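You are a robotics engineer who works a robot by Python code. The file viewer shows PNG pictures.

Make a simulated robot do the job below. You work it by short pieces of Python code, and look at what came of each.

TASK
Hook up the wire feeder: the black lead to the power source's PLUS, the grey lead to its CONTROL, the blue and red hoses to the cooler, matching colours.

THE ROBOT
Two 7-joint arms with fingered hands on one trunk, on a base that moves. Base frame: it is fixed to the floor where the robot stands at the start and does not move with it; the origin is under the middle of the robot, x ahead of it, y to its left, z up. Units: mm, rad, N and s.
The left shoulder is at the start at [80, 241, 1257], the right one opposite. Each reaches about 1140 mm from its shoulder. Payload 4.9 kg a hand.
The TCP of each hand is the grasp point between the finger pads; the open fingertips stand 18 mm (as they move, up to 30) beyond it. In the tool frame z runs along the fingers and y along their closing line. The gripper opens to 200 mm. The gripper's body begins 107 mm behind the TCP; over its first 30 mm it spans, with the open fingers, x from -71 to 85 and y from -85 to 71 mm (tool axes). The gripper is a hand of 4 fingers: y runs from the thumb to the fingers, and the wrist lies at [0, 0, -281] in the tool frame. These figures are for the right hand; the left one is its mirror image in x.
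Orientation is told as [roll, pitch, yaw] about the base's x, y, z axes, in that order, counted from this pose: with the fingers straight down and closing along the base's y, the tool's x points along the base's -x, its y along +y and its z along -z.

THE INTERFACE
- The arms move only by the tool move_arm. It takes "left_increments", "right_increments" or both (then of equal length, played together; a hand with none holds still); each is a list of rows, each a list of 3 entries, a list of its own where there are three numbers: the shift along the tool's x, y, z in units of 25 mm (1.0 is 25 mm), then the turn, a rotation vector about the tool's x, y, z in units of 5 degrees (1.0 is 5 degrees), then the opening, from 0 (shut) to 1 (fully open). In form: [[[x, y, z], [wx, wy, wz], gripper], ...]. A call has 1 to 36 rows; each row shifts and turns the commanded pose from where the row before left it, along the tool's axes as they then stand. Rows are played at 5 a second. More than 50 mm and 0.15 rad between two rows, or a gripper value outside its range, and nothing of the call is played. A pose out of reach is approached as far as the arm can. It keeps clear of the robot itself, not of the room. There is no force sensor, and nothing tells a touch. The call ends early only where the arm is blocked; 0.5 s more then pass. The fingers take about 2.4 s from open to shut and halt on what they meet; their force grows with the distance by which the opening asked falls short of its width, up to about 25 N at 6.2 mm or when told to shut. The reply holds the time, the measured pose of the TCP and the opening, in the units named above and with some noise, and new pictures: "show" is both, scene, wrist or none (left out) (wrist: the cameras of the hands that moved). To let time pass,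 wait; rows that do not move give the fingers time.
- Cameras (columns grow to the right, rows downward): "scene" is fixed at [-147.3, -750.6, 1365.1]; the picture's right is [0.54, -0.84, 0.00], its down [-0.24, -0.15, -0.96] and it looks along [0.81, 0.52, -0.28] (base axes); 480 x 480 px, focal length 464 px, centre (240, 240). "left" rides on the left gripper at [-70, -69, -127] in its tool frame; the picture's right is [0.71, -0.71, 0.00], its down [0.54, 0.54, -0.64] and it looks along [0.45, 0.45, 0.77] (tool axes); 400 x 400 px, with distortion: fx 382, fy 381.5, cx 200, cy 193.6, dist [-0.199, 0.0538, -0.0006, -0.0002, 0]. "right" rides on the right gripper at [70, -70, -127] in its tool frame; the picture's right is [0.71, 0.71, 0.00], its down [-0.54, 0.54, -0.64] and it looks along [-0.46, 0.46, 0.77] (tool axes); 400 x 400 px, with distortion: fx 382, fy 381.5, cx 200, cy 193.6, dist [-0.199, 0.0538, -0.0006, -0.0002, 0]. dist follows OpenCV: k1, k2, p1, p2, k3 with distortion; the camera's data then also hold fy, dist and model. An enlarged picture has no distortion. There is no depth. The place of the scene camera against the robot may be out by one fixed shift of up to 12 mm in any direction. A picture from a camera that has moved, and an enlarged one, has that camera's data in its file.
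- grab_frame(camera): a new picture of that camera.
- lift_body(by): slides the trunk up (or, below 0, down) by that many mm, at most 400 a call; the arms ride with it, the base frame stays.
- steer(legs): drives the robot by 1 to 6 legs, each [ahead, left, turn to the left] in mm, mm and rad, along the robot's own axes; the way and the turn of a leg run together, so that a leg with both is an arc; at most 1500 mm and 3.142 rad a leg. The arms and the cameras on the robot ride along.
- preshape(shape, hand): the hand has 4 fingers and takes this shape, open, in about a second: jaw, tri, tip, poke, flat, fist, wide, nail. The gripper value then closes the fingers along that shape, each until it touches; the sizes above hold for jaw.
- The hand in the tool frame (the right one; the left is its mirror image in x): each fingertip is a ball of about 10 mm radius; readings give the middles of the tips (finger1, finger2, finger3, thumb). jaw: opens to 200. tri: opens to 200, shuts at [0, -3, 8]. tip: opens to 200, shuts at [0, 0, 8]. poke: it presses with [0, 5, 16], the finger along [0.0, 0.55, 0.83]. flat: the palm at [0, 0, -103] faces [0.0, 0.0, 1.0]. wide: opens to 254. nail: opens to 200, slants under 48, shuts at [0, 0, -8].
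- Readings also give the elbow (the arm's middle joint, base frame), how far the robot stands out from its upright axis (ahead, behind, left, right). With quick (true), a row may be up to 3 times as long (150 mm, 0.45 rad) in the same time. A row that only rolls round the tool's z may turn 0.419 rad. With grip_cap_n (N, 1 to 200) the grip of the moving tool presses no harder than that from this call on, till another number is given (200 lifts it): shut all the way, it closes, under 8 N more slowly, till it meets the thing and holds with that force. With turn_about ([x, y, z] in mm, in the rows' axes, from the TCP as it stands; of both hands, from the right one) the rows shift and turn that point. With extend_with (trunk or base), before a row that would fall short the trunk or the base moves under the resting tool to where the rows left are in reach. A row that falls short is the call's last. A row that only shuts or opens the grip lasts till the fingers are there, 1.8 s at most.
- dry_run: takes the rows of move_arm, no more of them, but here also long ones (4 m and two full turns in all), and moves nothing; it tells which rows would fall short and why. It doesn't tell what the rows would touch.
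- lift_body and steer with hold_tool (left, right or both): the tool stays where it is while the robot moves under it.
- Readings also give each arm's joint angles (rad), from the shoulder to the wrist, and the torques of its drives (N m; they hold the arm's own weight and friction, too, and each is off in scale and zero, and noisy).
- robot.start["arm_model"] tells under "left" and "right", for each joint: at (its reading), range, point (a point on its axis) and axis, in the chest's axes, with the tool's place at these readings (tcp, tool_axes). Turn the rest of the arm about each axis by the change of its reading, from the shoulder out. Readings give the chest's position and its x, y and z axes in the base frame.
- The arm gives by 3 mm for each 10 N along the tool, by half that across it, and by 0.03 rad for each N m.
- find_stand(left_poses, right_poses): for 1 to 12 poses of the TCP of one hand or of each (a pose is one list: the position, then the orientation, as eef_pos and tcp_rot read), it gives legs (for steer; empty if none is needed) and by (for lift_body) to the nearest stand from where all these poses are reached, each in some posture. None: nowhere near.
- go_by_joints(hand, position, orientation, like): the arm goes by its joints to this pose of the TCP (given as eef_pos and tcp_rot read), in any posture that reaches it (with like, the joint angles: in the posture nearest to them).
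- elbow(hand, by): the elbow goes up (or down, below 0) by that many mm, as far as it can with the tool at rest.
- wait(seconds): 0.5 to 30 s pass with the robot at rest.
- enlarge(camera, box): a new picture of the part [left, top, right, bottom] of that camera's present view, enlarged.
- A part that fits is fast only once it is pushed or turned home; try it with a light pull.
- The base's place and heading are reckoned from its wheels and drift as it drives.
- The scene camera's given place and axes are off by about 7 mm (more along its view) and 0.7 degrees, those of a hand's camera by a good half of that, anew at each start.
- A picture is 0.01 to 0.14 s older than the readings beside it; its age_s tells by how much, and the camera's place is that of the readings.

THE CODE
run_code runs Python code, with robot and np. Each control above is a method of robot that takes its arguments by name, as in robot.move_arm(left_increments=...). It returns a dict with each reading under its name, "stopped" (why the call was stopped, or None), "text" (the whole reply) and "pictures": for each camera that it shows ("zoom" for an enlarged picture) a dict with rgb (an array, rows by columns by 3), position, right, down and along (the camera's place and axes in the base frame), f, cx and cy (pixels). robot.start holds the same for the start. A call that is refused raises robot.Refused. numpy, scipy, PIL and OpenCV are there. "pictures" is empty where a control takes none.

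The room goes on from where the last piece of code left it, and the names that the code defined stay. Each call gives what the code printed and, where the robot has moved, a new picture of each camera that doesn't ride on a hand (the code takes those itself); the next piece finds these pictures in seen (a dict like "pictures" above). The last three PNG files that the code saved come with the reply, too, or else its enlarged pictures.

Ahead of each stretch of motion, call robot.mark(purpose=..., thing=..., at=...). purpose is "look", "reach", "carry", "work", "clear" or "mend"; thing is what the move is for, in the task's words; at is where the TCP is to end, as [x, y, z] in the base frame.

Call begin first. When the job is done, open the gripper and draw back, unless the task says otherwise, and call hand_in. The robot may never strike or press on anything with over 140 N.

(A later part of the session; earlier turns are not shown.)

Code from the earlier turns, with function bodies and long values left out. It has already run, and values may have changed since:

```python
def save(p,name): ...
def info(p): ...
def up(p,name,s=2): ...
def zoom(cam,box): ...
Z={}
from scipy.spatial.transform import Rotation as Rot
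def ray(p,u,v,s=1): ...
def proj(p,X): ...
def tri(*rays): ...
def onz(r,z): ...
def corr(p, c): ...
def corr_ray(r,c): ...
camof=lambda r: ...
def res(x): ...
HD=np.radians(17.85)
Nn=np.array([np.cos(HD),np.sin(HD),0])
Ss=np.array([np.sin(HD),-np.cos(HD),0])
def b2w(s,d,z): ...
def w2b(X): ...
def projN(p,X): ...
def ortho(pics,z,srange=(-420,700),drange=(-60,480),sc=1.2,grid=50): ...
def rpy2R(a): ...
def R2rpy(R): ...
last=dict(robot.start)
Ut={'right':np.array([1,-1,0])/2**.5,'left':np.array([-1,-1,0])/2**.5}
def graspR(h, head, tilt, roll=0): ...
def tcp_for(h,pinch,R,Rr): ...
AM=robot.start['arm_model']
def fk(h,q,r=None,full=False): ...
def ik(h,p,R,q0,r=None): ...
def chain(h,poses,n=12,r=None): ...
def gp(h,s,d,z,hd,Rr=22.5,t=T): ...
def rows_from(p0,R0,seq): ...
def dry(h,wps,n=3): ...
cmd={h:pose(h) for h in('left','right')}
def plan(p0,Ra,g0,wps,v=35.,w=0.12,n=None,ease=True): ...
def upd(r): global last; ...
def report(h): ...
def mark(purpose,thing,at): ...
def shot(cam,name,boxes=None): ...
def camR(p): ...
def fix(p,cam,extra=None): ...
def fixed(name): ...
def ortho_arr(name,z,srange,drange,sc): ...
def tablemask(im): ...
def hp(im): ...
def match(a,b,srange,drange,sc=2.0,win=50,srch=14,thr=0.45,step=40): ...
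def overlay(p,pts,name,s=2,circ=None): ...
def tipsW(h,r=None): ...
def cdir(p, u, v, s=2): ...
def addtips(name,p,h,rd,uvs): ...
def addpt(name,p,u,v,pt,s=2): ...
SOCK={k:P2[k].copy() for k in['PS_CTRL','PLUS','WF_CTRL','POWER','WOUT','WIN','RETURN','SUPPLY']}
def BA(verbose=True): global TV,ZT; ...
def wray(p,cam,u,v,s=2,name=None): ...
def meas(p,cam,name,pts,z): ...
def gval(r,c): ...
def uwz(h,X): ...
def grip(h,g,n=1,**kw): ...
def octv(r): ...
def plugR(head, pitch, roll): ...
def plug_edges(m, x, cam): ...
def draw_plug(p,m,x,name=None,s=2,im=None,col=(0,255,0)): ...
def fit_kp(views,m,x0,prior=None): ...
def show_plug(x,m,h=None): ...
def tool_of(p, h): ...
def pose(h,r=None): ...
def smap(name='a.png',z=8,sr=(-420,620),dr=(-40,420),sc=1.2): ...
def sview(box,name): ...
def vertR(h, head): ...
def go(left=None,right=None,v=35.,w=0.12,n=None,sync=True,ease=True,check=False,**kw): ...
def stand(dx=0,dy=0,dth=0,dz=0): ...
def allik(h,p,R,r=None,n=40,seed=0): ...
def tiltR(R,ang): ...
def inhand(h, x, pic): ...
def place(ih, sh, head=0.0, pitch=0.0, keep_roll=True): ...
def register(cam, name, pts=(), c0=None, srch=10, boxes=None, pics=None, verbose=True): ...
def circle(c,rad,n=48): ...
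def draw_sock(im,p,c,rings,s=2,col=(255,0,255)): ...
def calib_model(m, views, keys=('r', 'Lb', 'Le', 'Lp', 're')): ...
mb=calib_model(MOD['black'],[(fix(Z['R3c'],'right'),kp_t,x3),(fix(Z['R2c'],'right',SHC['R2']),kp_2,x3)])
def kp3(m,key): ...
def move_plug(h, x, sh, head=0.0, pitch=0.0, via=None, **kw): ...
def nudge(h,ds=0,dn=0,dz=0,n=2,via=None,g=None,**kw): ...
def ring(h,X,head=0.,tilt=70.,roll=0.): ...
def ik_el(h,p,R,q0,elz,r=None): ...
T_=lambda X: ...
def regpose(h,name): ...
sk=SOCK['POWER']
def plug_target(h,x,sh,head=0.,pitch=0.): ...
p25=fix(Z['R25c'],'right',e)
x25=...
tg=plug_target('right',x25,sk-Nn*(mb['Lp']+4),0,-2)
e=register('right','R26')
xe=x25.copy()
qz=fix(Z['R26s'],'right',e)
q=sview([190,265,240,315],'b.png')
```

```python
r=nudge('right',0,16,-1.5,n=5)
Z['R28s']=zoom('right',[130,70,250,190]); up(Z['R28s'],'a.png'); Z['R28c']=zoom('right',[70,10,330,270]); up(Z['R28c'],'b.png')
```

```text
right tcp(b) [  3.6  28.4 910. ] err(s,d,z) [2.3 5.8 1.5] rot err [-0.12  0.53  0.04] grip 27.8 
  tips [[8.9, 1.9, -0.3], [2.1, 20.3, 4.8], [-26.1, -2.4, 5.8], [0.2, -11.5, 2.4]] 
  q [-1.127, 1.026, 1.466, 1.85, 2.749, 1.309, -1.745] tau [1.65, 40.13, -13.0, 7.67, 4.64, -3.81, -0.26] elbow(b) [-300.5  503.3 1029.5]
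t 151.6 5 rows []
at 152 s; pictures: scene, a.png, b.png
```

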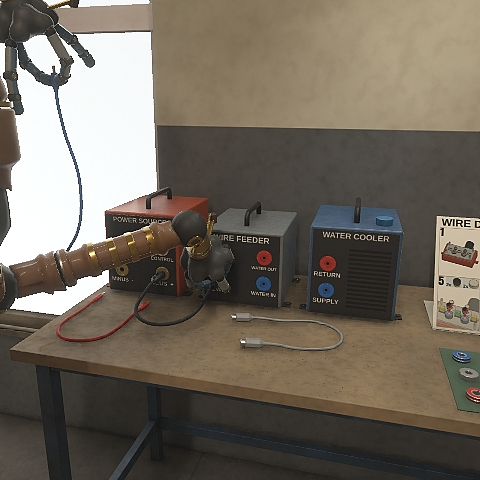

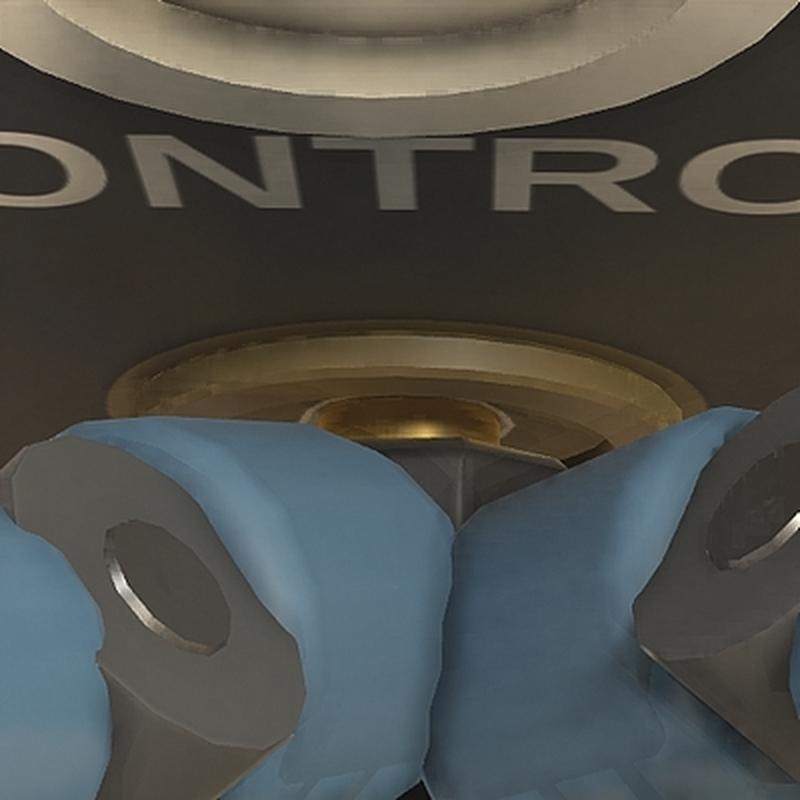

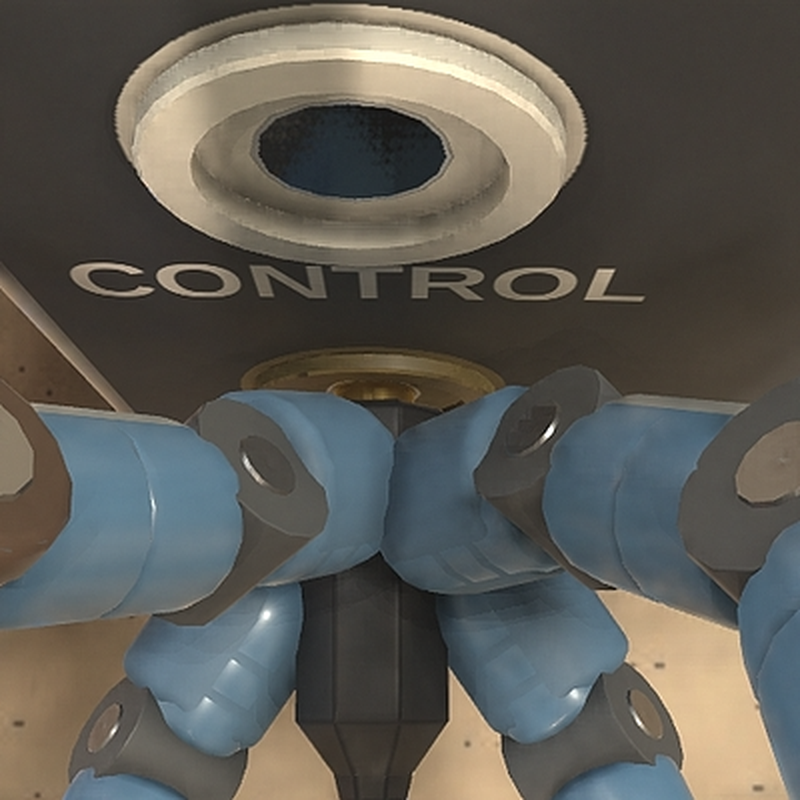

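```python
r=nudge('right',0,-11,0.5,n=4)
Z['R29s']=zoom('right',[130,70,250,190]); up(Z['R29s'],'a.png'); Z['R29c']=zoom('right',[70,10,330,270]); up(Z['R29c'],'b.png')
```

```text
right tcp(b) [  3.4  30.8 909.8] err(s,d,z) [ 2.1 -2.8  0.8] rot err [0.12 0.03 0.03] grip 27.9 
  tips [[10.5, 1.1, 1.2], [3.9, 19.3, 4.7], [-25.1, -3.7, 5.9], [0.0, -12.1, 1.4]] 
  q [-1.14, 1.016, 1.471, 1.871, 2.766, 1.311, -1.749] tau [1.47, 34.9, -9.99, 13.85, 1.14, -1.07, -0.36] elbow(b) [-304.9  511.3 1025.8]
t 153.0 4 rows []
at 153 s; pictures: scene, a.png, b.png
```

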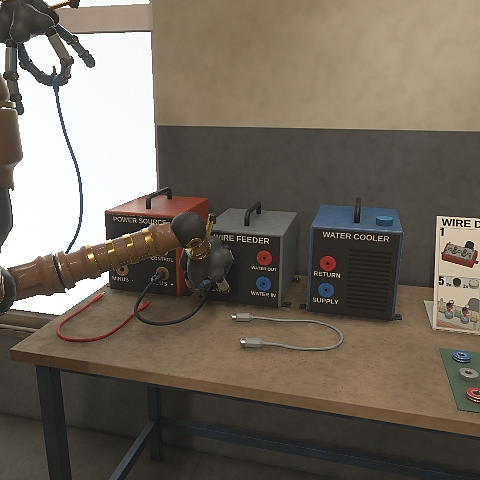

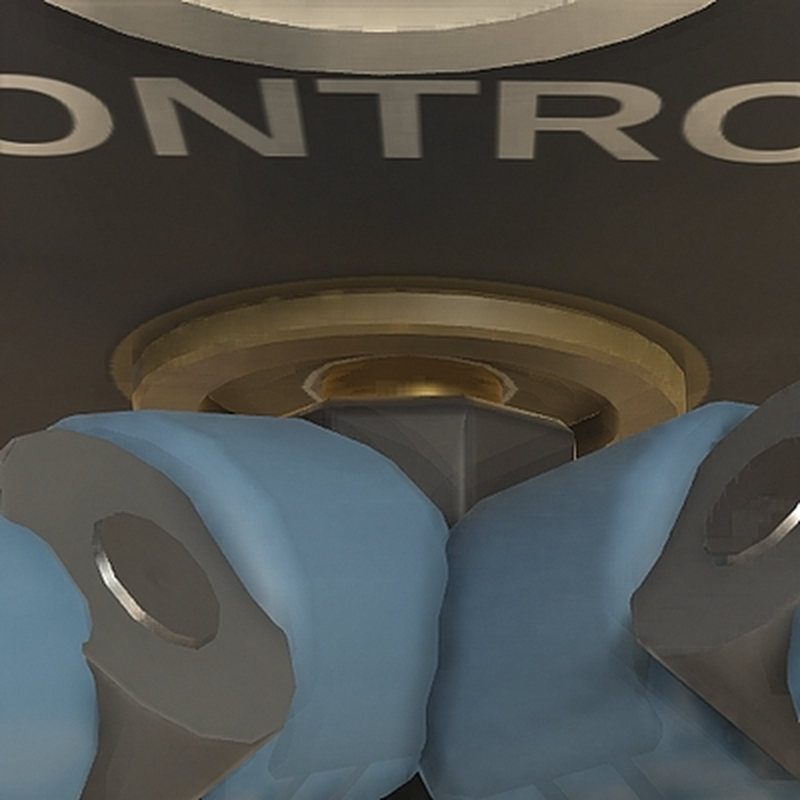

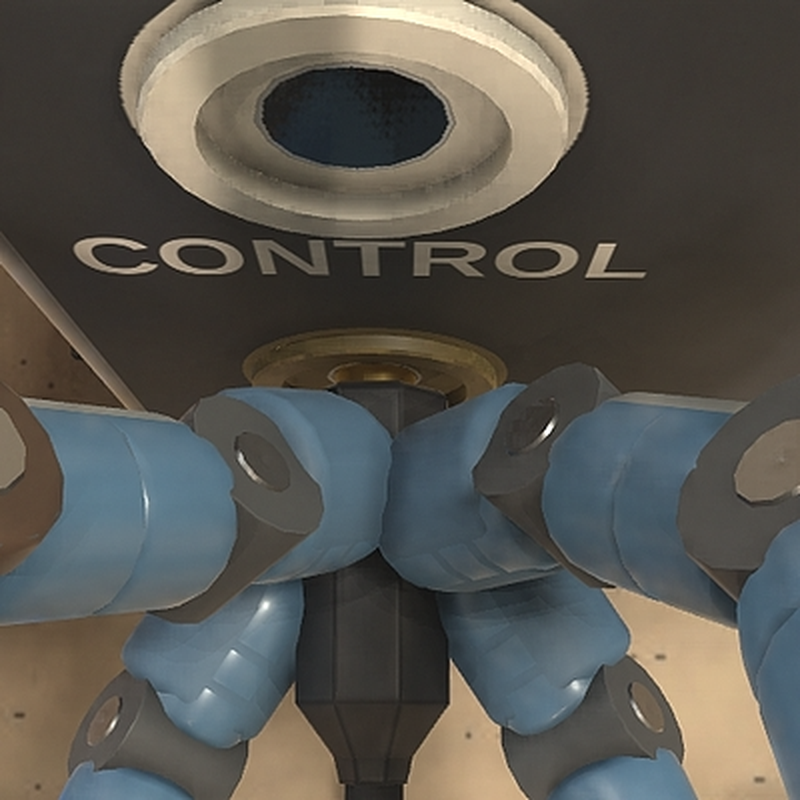

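```python
r=nudge('right',0,-4.5,0,n=2)
Z['R30s']=zoom('right',[130,70,250,190]); up(Z['R30s'],'a.png'); Z['R30c']=zoom('right',[70,10,330,270]); up(Z['R30c'],'b.png')
```

```text
right tcp(b) [  4.2  37.5 909.5] err(s,d,z) [ 2.9 -0.6  0.5] rot err [ 0.18 -0.11 -0.05] grip 27.7 
  tips [[10.5, 1.1, 1.2], [3.7, 17.9, 5.4], [-25.1, -3.7, 5.9], [0.0, -12.1, 1.4]] 
  q [-1.15, 1.011, 1.478, 1.887, 2.773, 1.316, -1.751] tau [1.64, 35.09, -10.21, 11.59, 1.25, -0.98, -0.25] elbow(b) [-305.   511.4 1023.3]
t 154.0 2 rows []
at 154 s; pictures: scene, a.png, b.png
```

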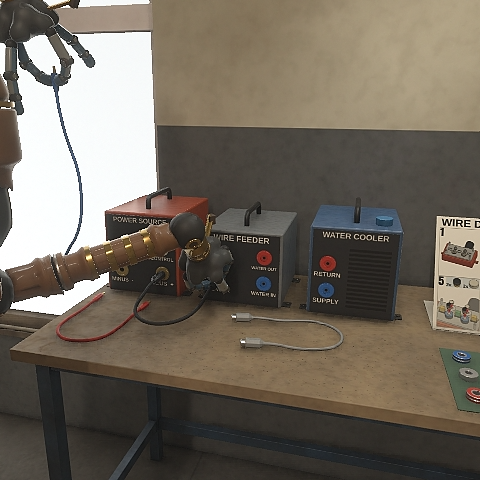

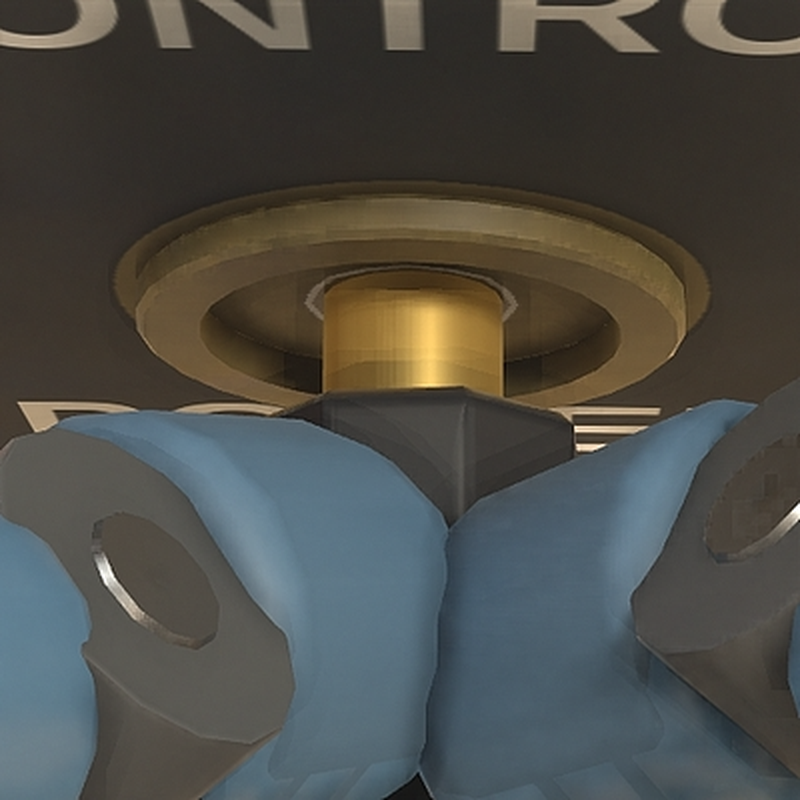

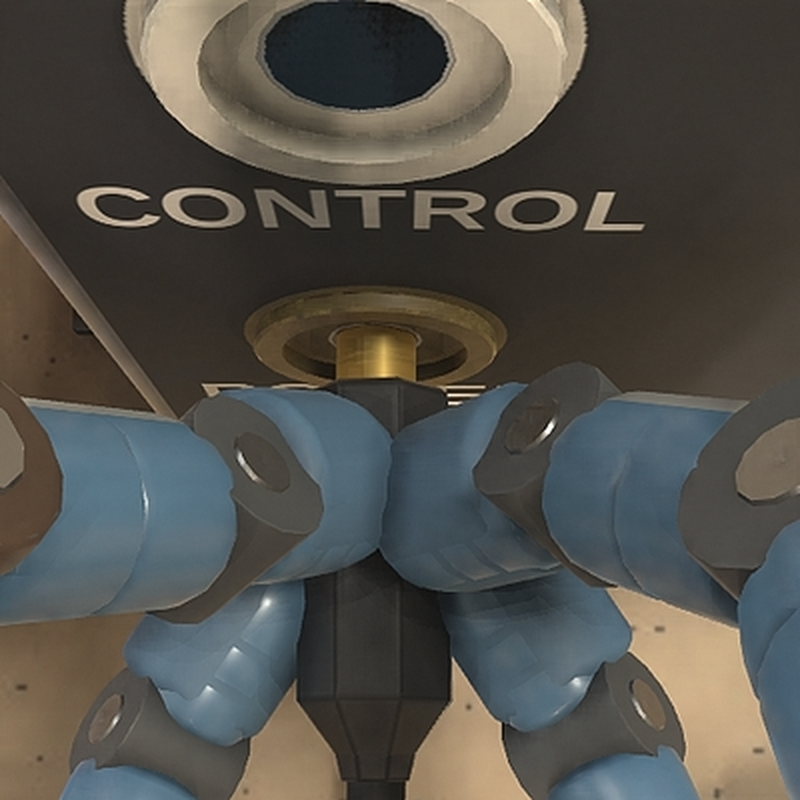

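```python
import inspect
p=robot.grab_frame(camera='scene')['pictures']['scene']; up(p,'a.png')
sview([110,220,270,380],'b.png')
p=robot.grab_frame(camera='right')['pictures']['right']; up(p,'c.png')
```

```text
at 154 s; pictures: a.png, b.png, c.png
```

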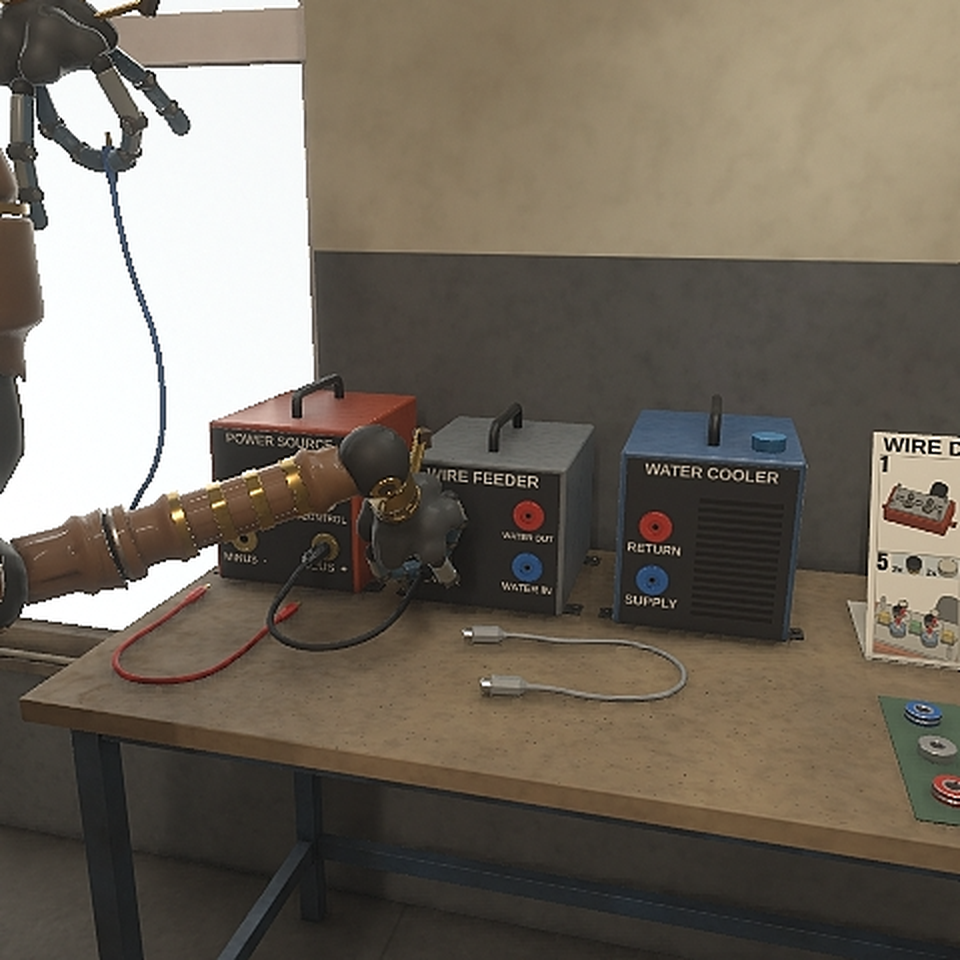

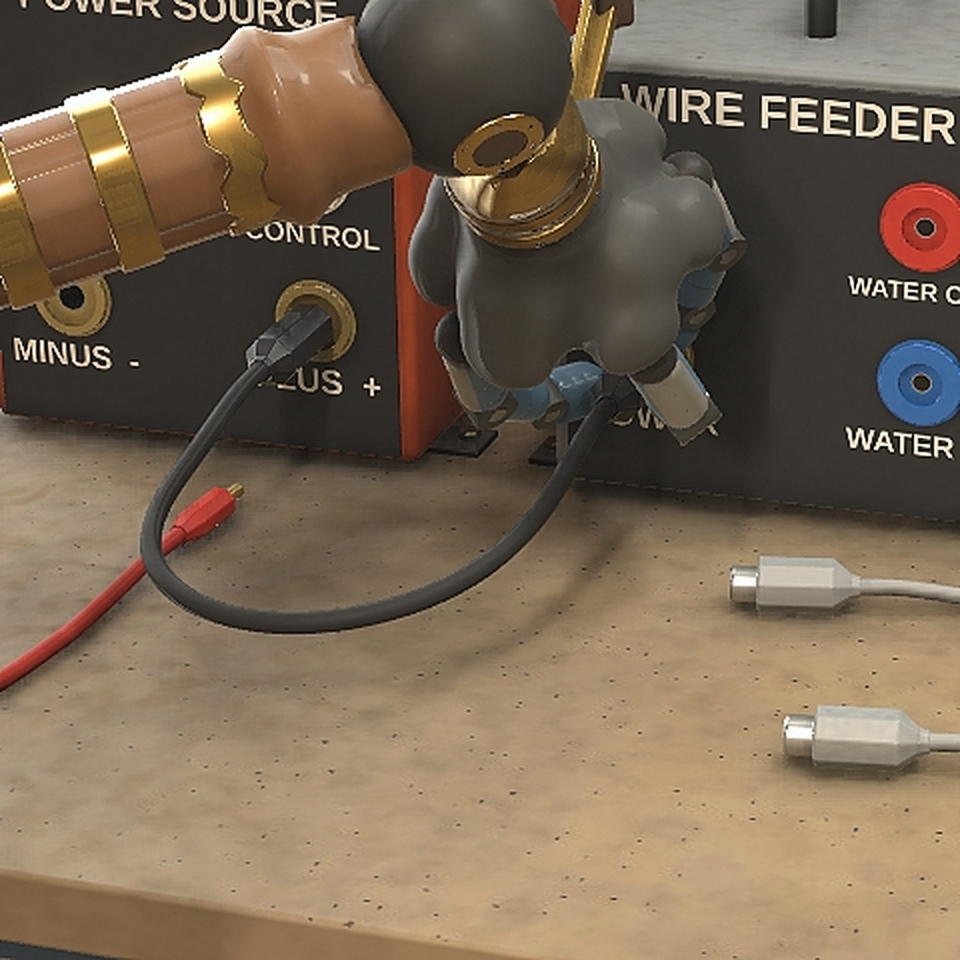

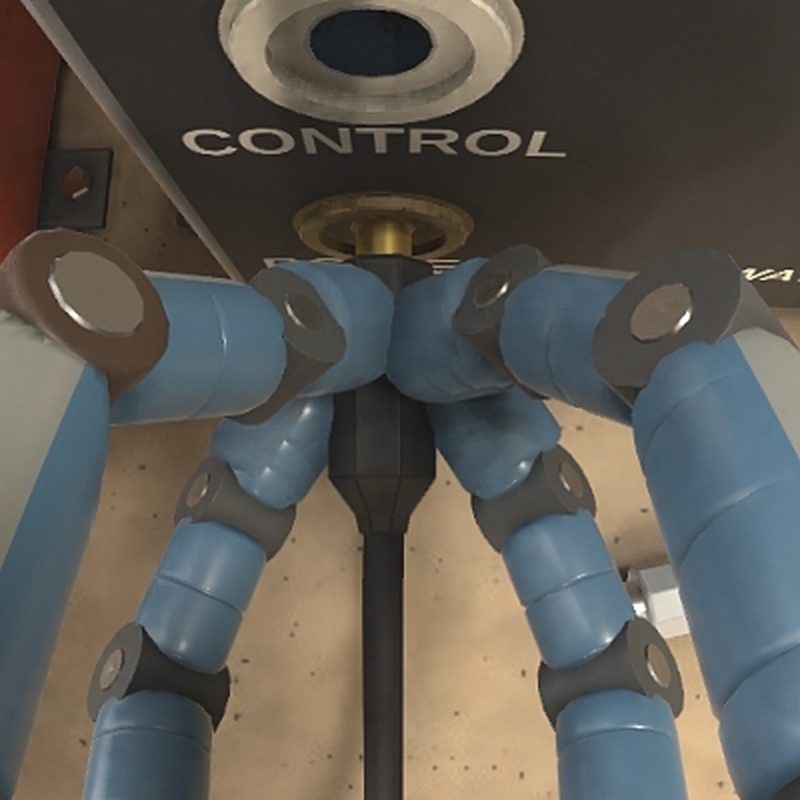

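```python
report('right')
p,R=pose('right'); print('cmd',w2b(cmd['right'][0]),'z axis',R[:,2]@Nn,R[:,2]@Ss,R[2,2],'u',(R@Ut['right'])@Nn,(R@Ut['right'])@Ss)
print(SOCK)
P1=ring('right',SOCK['POWER']-Nn*52,0,48); P2=ring('right',SOCK['PLUS']-Nn*52,0,48)
chain('right',[('ringPOWER',*P1),('ringPLUS',*P2)])
print(AM['right']['range'])
q=zoom('right',[130,70,250,190]); up(q,'a.png')
sview([135,260,175,300],'b.png')
print(last['text'] if 'text' in last else '')
```

```text
right tcp(b) [  4.2  37.5 909.5] err(s,d,z) [ 2.9 -0.6  0.5] rot err [ 0.18 -0.11 -0.05] grip 27.7 
  tips [[10.5, 1.1, 1.2], [3.7, 17.9, 5.4], [-25.1, -3.7, 5.9], [0.0, -12.1, 1.4]] 
  q [-1.15, 1.011, 1.478, 1.887, 2.773, 1.316, -1.751] tau [1.64, 35.09, -10.21, 11.59, 1.25, -0.98, -0.25] elbow(b) [-305.   511.4 1023.3]
cmd [  1.3  38.1 909. ] z axis 0.7413594810919404 -0.0052613857043181216 -0.6710875036949793 u 0.6710929689701071 -0.000909113370884418
{'PS_CTRL': array([804.6, 118.6, 970.6]), 'PLUS': array([803.6, 117.9, 895.4]), 'WF_CTRL': array([856.3, -43.8, 970.7]), 'POWER': array([856.1, -44. , 895.5]), 'WOUT': array([ 895.8, -167.8,  970.6]), 'WIN': array([ 896.2, -167.5,  895.4]), 'RETURN': array([ 948.5, -329.4,  970.7]), 'SUPPLY': array([ 948.6, -329.3,  895.4])}
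ringPOWER [-1.18  0.99  1.51  1.92  2.8   1.32 -1.76] err 0.0 0.0 elbow [-313.7  526.1 1011.4]
ringPLUS [-1.48  1.04  1.54  1.89  2.61  1.11 -1.53] err 0.0 0.0 elbow [-393.7  610.8 1029.7]
[[-1.8675, 1.8675], [-1.15192, 2.16421], [-2.56563, 2.56563], [0.03491, 2.56563], [-2.86234, 2.86234], [-2.00713, 2.00713], [-3.00197, 3.00197]]
time_s: 154.0
left_eef_pos: [554.2, 187.2, 1411.4]
left_tcp_rot: [-0.001, -0.482, 0.051]
left_grip_width: 8.0
left_shape: nail
left_fingertips: [[-115.1, -0.4, 5.9], [0.0, 13.9, -7.6], [115.1, 0.1, 5.2], [-0.3, -12.7, -7.5]]
left_joint angles: [1.007, 2.084, -0.831, 2.012, -1.239, 1.784, -0.304]
left_joint torques: [3.16, 25.71, 15.07, -8.76, -0.37, 0.11, 0.2]
left_elbow: [306.6, 543.7, 1500.5]
right_eef_pos: [821.7, -58.4, 909.9]
right_tcp_rot: [-0.666, 0.549, 2.476]
right_grip_width: 27.7
right_shape: jaw
right_fingertips: [[10.5, 1.1, 1.2], [3.7, 17.9, 5.4], [-25.1, -3.7, 5.9], [0.0, -12.1, 1.4]]
right_joint angles: [-1.15, 1.011, 1.478, 1.887, 2.773, 1.316, -1.751]
right_joint torques: [1.64, 35.09, -10.21, 11.59, 1.25, -0.98, -0.25]
right_elbow: [275.4, 89.6, 1023.3]
right joints allow a turn about the tool's z of: [6.109, -1.396]
trunk travel left (down, up): [-275.0, 565.0]
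robot x, y, heading: [3.0, -2.4, -0.0]
stands out: [849.0, 300.0, 621.0, 345.0]
chest position: [4.0, 3.8, 1256.3]
chest axes: [[1.0, -0.0002, -0.0041], [0.0002, 1.0, -0.002], [0.0041, 0.002, 1.0]]
at 154 s; pictures: a.png, b.png
```

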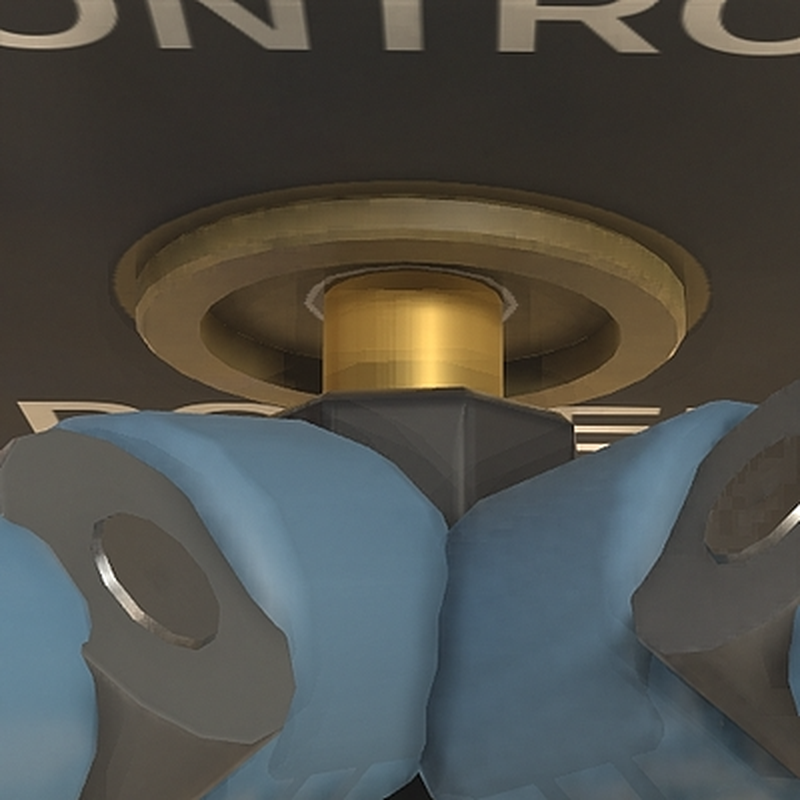

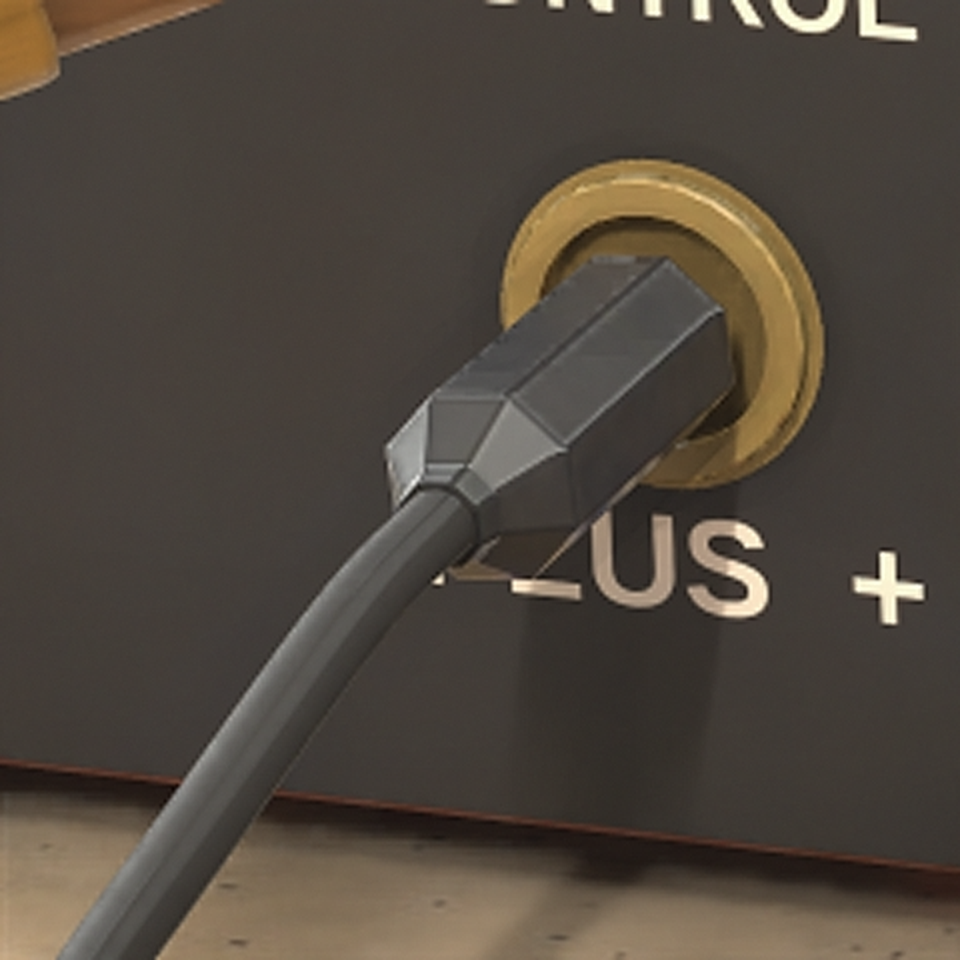

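```python
P1=ring('right',SOCK['POWER']-Nn*52+[0,0,-1],0,46)
mark('work','black lead',P1[0])
nudge('right',dn=6,n=2)
p,R=cmd['right']
# let go while easing back, then drop round the cone
go(right=[(p-Nn*3+[0,0,1],R,0.24)],n=2,sync=False,ease=False)
go(right=[(p-Nn*20+[0,0,-2],R,0.24),(P1[0],P1[1],0.24)],n=4,sync=False,ease=False)
up(robot.grab_frame(camera='right')['pictures']['right'],'a.png')
q=zoom('right',[130,70,250,190]); up(q,'b.png')
sview([190,265,240,315],'c.png')
```

```text
right tcp(b) [  3.7  34.1 909.4] err(s,d,z) [2.5 2.  0.4] rot err [ 0.03  0.21 -0.03] grip 28.3 
  tips [[8.9, 1.0, 0.5], [3.6, 19.1, 4.5], [-25.5, -3.0, 5.8], [0.0, -12.1, 1.4]] 
  q [-1.14, 1.014, 1.471, 1.873, 2.763, 1.316, -1.747] tau [1.53, 37.79, -11.6, 9.8, 3.01, -2.32, -0.33] elbow(b) [-305.   509.4 1024.4]
t 155.3 2 rows []
right tcp(b) [  3.4  35.8 909.5] err(s,d,z) [ 2.1  0.7 -0.5] rot err [ 0.05  0.12 -0.02] grip 40.2 
  tips [[16.8, 0.8, 1.0], [3.7, 25.2, 6.6], [-31.2, -2.5, 6.5], [-0.5, -18.9, 3.2]] 
  q [-1.145, 1.012, 1.471, 1.878, 2.766, 1.318, -1.747] tau [1.0, 35.12, -10.46, 10.59, 2.13, -1.38, -0.31] elbow(b) [-302.6  512.4 1024.7]
t 156.2 2 rows []
right tcp(b) [  2.7  57.4 900.8] err(s,d,z) [ 2.5 -0.1  0.7] rot err [-0.09  0.06  0.3 ] grip 49.0 
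  tips [[33.1, 0.3, 7.9], [-0.2, 35.0, 7.9], [-34.1, 0.2, 8.3], [-0.3, -33.0, 7.8]] 
  q [-1.176, 1.0, 1.497, 1.923, 2.754, 1.347, -1.754] tau [0.68, 34.31, -10.05, 10.1, 2.09, -1.37, -0.33] elbow(b) [-308.2  521.8 1016.5]
t 157.6 4 rows []
at 158 s; pictures: scene, a.png, b.png, c.png
```

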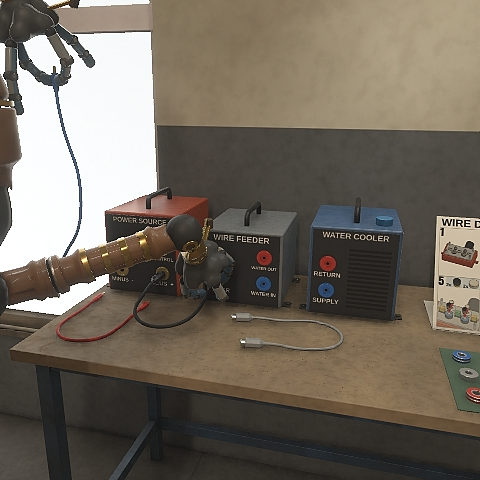

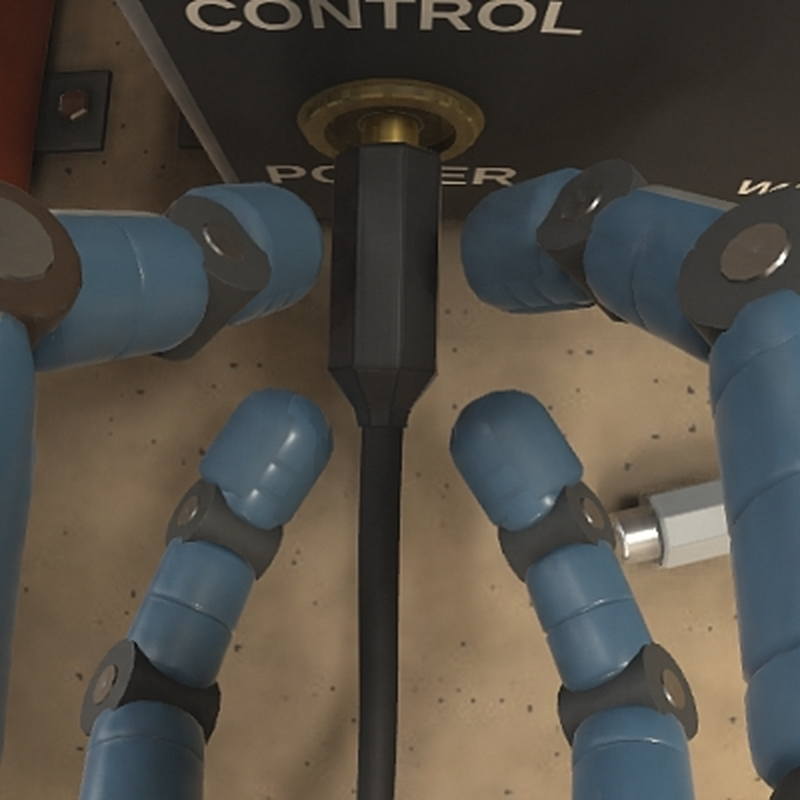

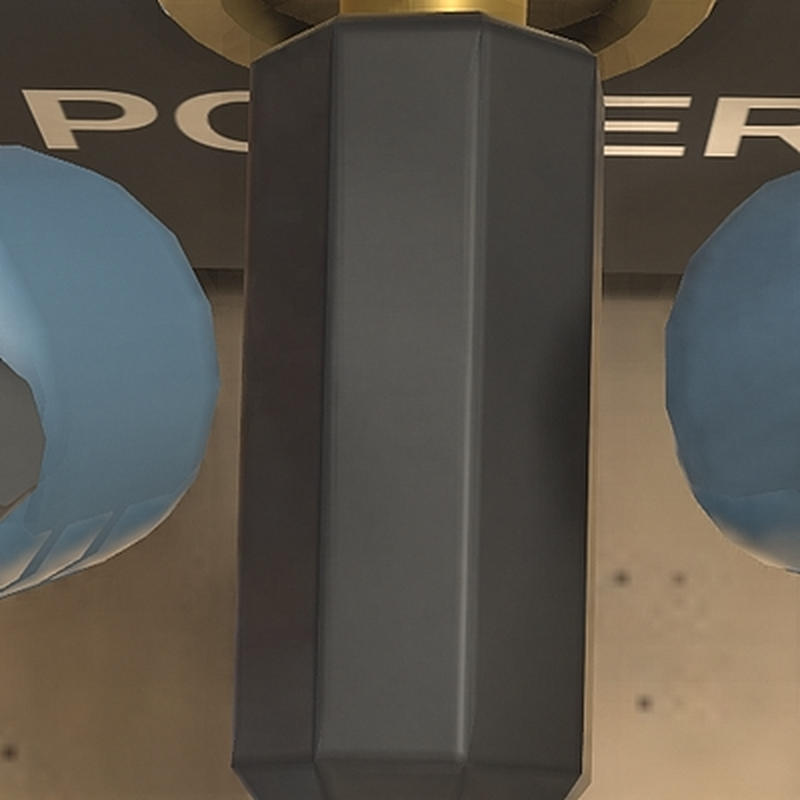

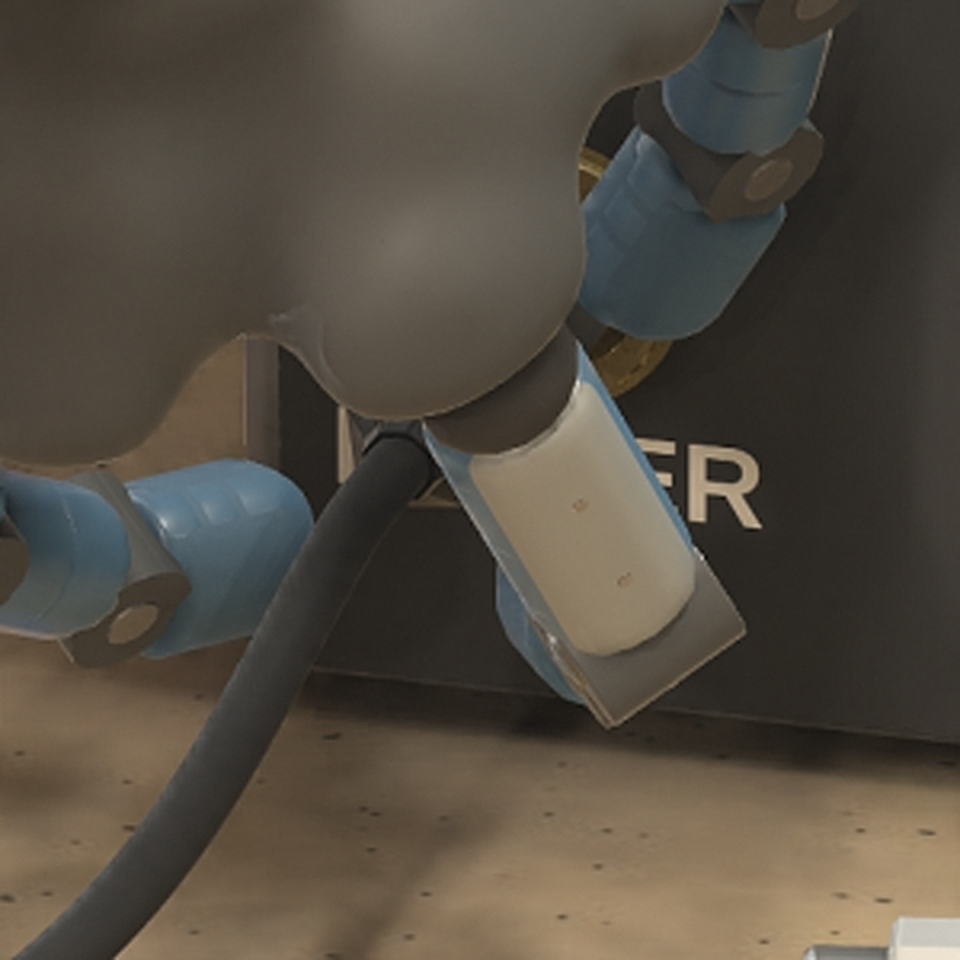

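```python
p,R=cmd['right']
go(right=[(p-Ss*1.5,R,0.0)],n=2,sync=False,ease=False,grip_cap_n=20)
up(robot.grab_frame(camera='right')['pictures']['right'],'a.png')
mark('work','black lead',cmd['right'][0]+Nn*14)
nudge('right',dn=14,dz=-1.5,n=5)
up(robot.grab_frame(camera='right')['pictures']['right'],'b.png')
q=zoom('right',[130,30,250,150]); up(q,'c.png')
```

```text
right tcp(b) [  1.5  57.5 901.1] err(s,d,z) [2.8 0.1 1. ] rot err [-0.16 -0.21  0.15] grip 22.0 
  tips [[17.6, 0.4, 8.3], [0.8, 19.4, 8.7], [-23.3, -1.3, 8.0], [0.5, -19.6, 8.3]] 
  q [-1.18, 0.998, 1.499, 1.927, 2.756, 1.342, -1.754] tau [-0.24, 33.0, -9.64, 8.42, 2.03, -0.59, -0.33] elbow(b) [-314.3  522.1 1015.5]
t 159.5 2 rows []
right tcp(b) [  2.9  54.3 903.4] err(s,d,z) [ 4.2 10.8  4.8] rot err [-0.45  0.3   0.02] grip 21.4 
  tips [[17.2, 2.9, 6.7], [-0.3, 21.1, 8.6], [-23.3, 1.2, 7.9], [0.1, -16.9, 6.9]] 
  q [-1.162, 1.004, 1.485, 1.901, 2.737, 1.339, -1.744] tau [0.9, 39.77, -13.39, 0.05, 6.58, -5.05, -0.34] elbow(b) [-305.4  520.7 1020.6]
t 160.8 5 rows []
at 161 s; pictures: scene, a.png, b.png, c.png
```

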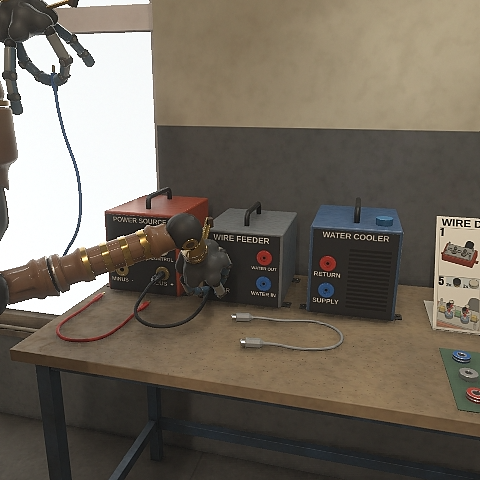

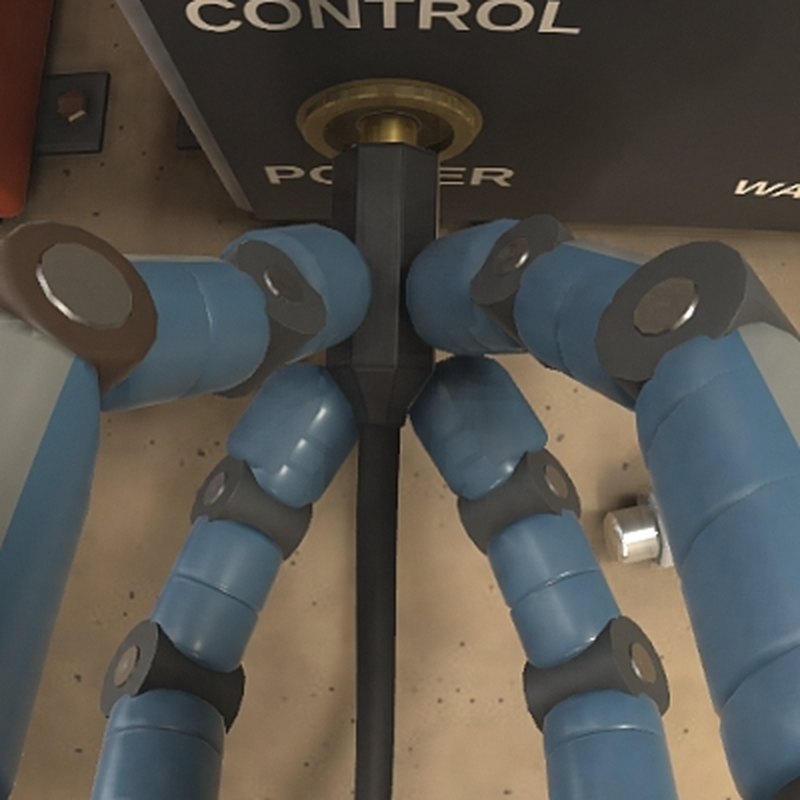

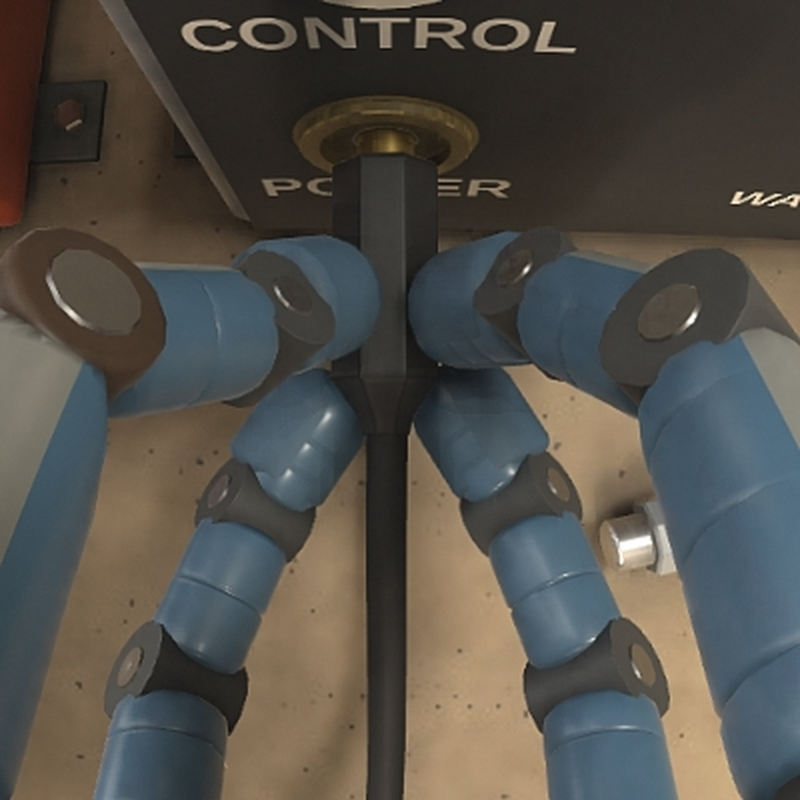

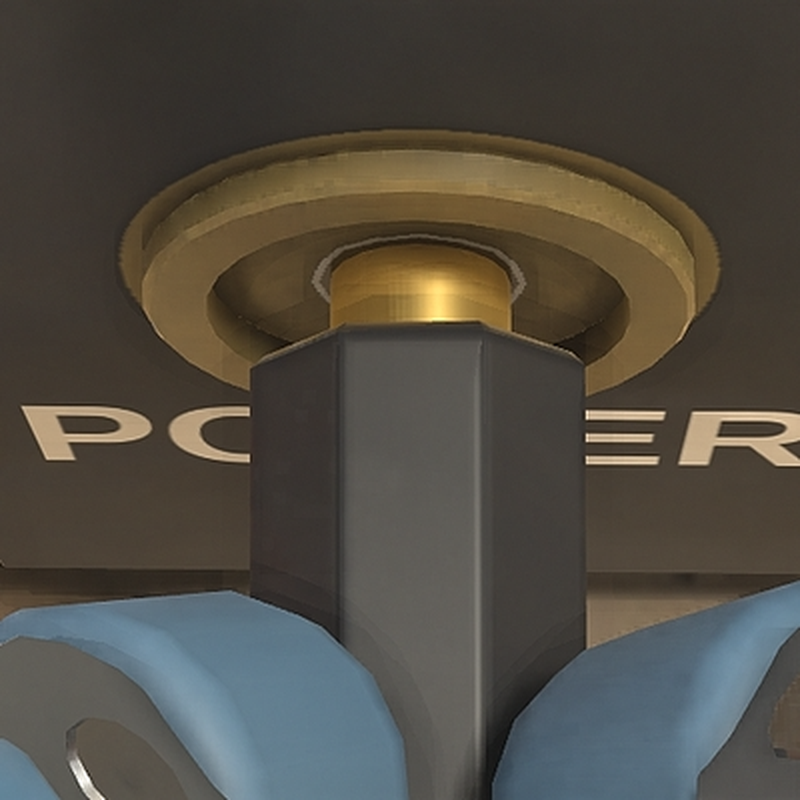

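```python
def jac(h,q,r=None):
    p0,R0=fk(h,q,r); J=np.zeros((6,7))
    for i in range(7):
        dq=np.array(q,float); dq[i]+=1e-4; p,R=fk(h,dq,r); J[:3,i]=(p-p0)/1e-4/1000; J[3:,i]=Rot.from_matrix(R@R0.T).as_rotvec()/1e-4
    return J
def force(h,tau0,r=None):
    r=r or last; J=jac(h,np.array(r[h+'_joint angles']),r); dt=np.array(r[h+'_joint torques'])-tau0
    w=np.array([.5,.5,.7,.7,1.5,1.5,3]); F=np.linalg.lstsq(J[:3].T*w[:,None],dt*w,rcond=None)[0]
    print('hand pushes with (s,n,z) N',np.round([F@Ss,F@Nn,F[2]],1),'resid',np.round(dt-J[:3].T@F,1)); return F
tau0=np.array([0.68, 34.31, -10.05, 10.1, 2.09, -1.37, -0.33])
force('right',tau0)
print(mb)
qa=zoom('right',[160,35,230,105]); up(qa,'a.png')
qb=zoom('right',[155,150,230,225]); up(qb,'b.png')
```

```text
hand pushes with (s,n,z) N [ 2.3 39.2 -9.8] resid [ 0.7  1.4  1.1  0.2  0.3  0.1 -0. ]
{'r': 11.399570076076843, 'Lb': 46.337637019955196, 'Lc': 8.7, 'rc': 5.6, 'Le': 12.157577217119698, 're': 4.912629910192018, 'Lp': 21.143669824234575, 'rp': 6.35}
at 161 s; pictures: a.png, b.png
```

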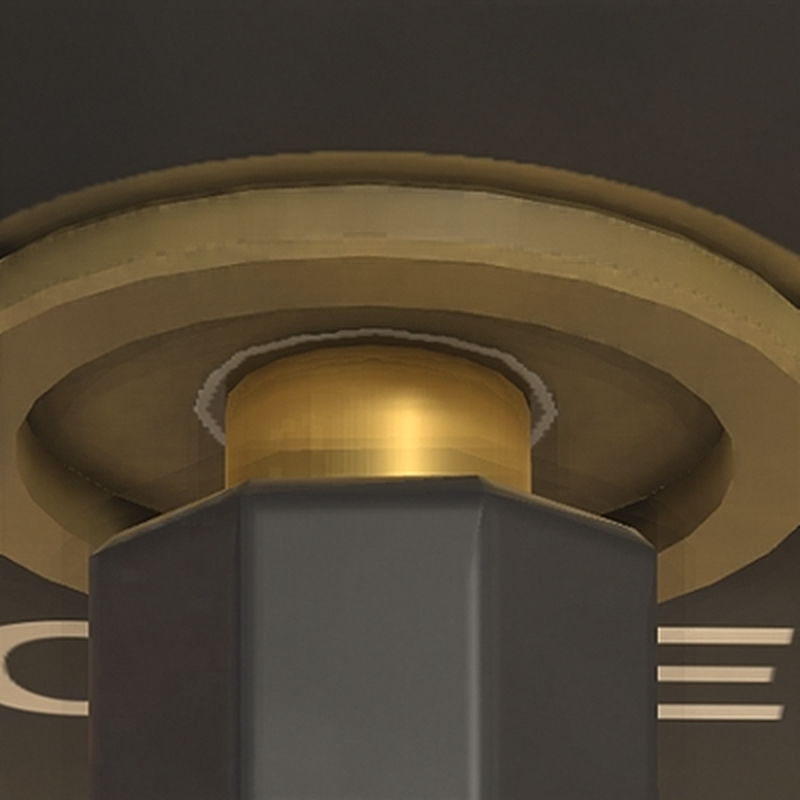

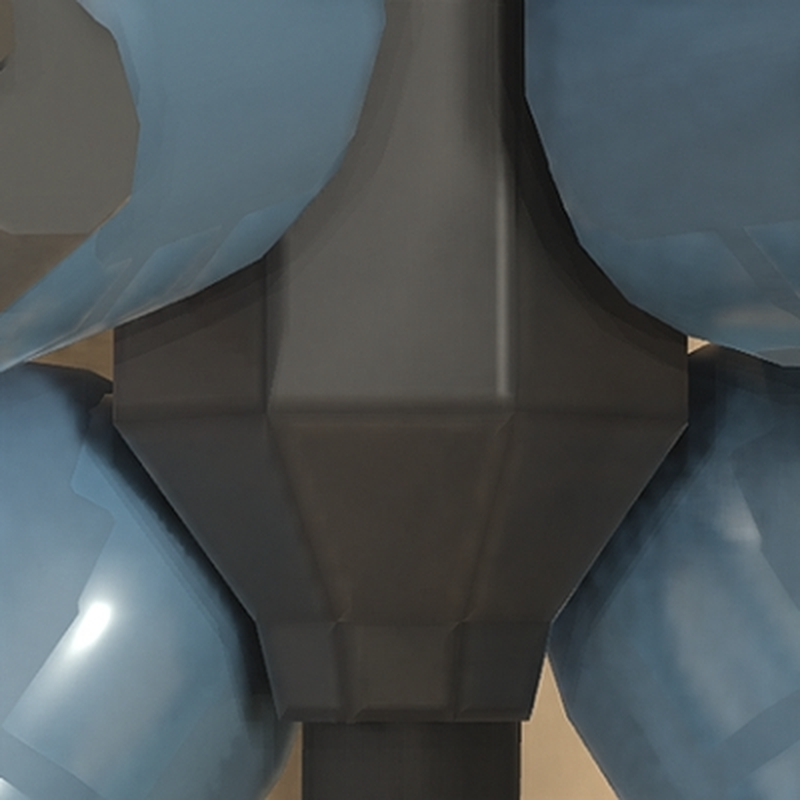

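```python
A=fix(qa,'right'); B=fix(qb,'right')
x=fit_kp([(A,dict(s7=(246,482),s0=(484,479),s6=(92,553),s1=(657,548))),(B,dict(b7=(268,410),b0=(512,408),b6=(113,423),b1=(688,423),e7=(352,720),e0=(453,720)))],mb,np.r_[SOCK['POWER']-Nn*5,HD,0,0])
show_plug(x,mb,'right')
im=draw_plug(A,mb,x); draw_sock(im,A,SOCK['POWER'],[(7.6,0),(15,0),(15,2.5),(19,2.5),(21,-1.5)]); im.save('a.png')
print('cam',w2b(A['position']))
```

```text
rms 4.37 sd [0.1 0.1 0.3] [0.1 0.5 0.6]
shoulder(b) [  2.4   7.6 897.6] tip(b) [  2.1 -13.5 899. ] head/pitch/roll [ 0.7  3.9 -2.7]
  angle to tool z 48.3 tips in plug axes (nose,right,up): [array([-34. ,  13.6,   9.8]), array([-51.6,  13.2,  -8.4]), array([-53.3, -17.2,  -8.1]), array([-32.1, -12.4,  11.9])]
cam [   4.7   72.6 1059.2]
at 161 s; pictures: a.png
```

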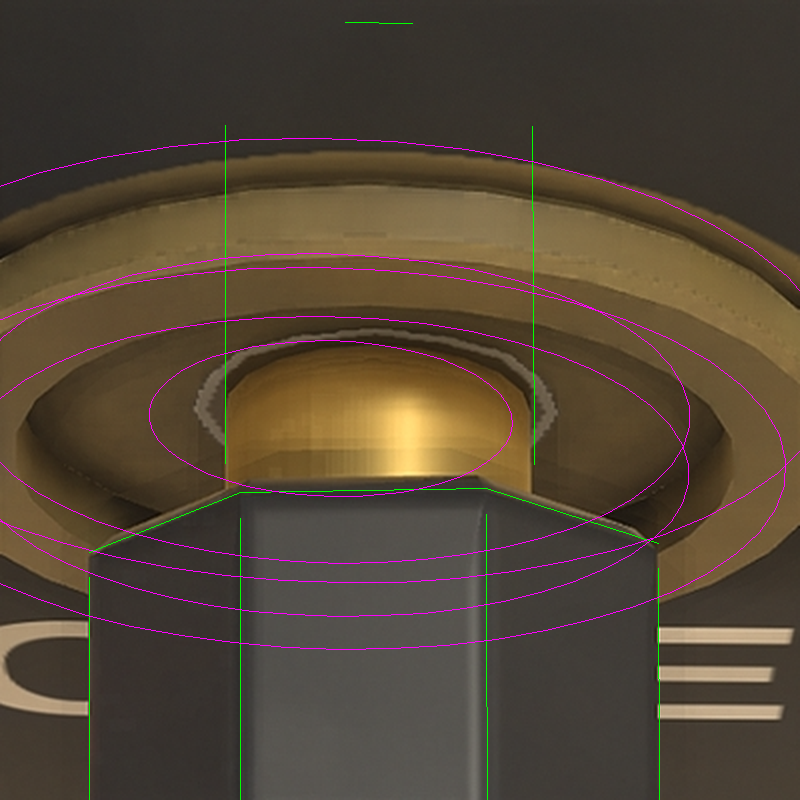

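```python
nudge('right',dz=4.5,n=4)
force('right',tau0)
up(robot.grab_frame(camera='right')['pictures']['right'],'c.png')
qa=zoom('right',[160,40,230,110]); up(qa,'a.png')
qb=zoom('right',[155,150,230,225]); up(qb,'b.png')
```

```text
right tcp(b) [  1.8  49.8 904.8] err(s,d,z) [3.1 6.4 1.8] rot err [-0.42  0.47 -0.02] grip 21.0 
  tips [[15.9, 2.8, 6.4], [-0.9, 20.6, 9.2], [-23.3, 1.2, 7.9], [0.1, -16.9, 6.9]] 
  q [-1.159, 1.011, 1.478, 1.895, 2.728, 1.339, -1.738] tau [-0.81, 39.22, -12.71, 2.82, 5.88, -3.12, -0.32] elbow(b) [-309.   516.2 1022.2]
t 162.0 4 rows []
hand pushes with (s,n,z) N [-1.4 25.4 -5.5] resid [0.9 1.2 1.2 0.3 0.5 0.2 0. ]
at 162 s; pictures: scene, c.png, a.png, b.png
```

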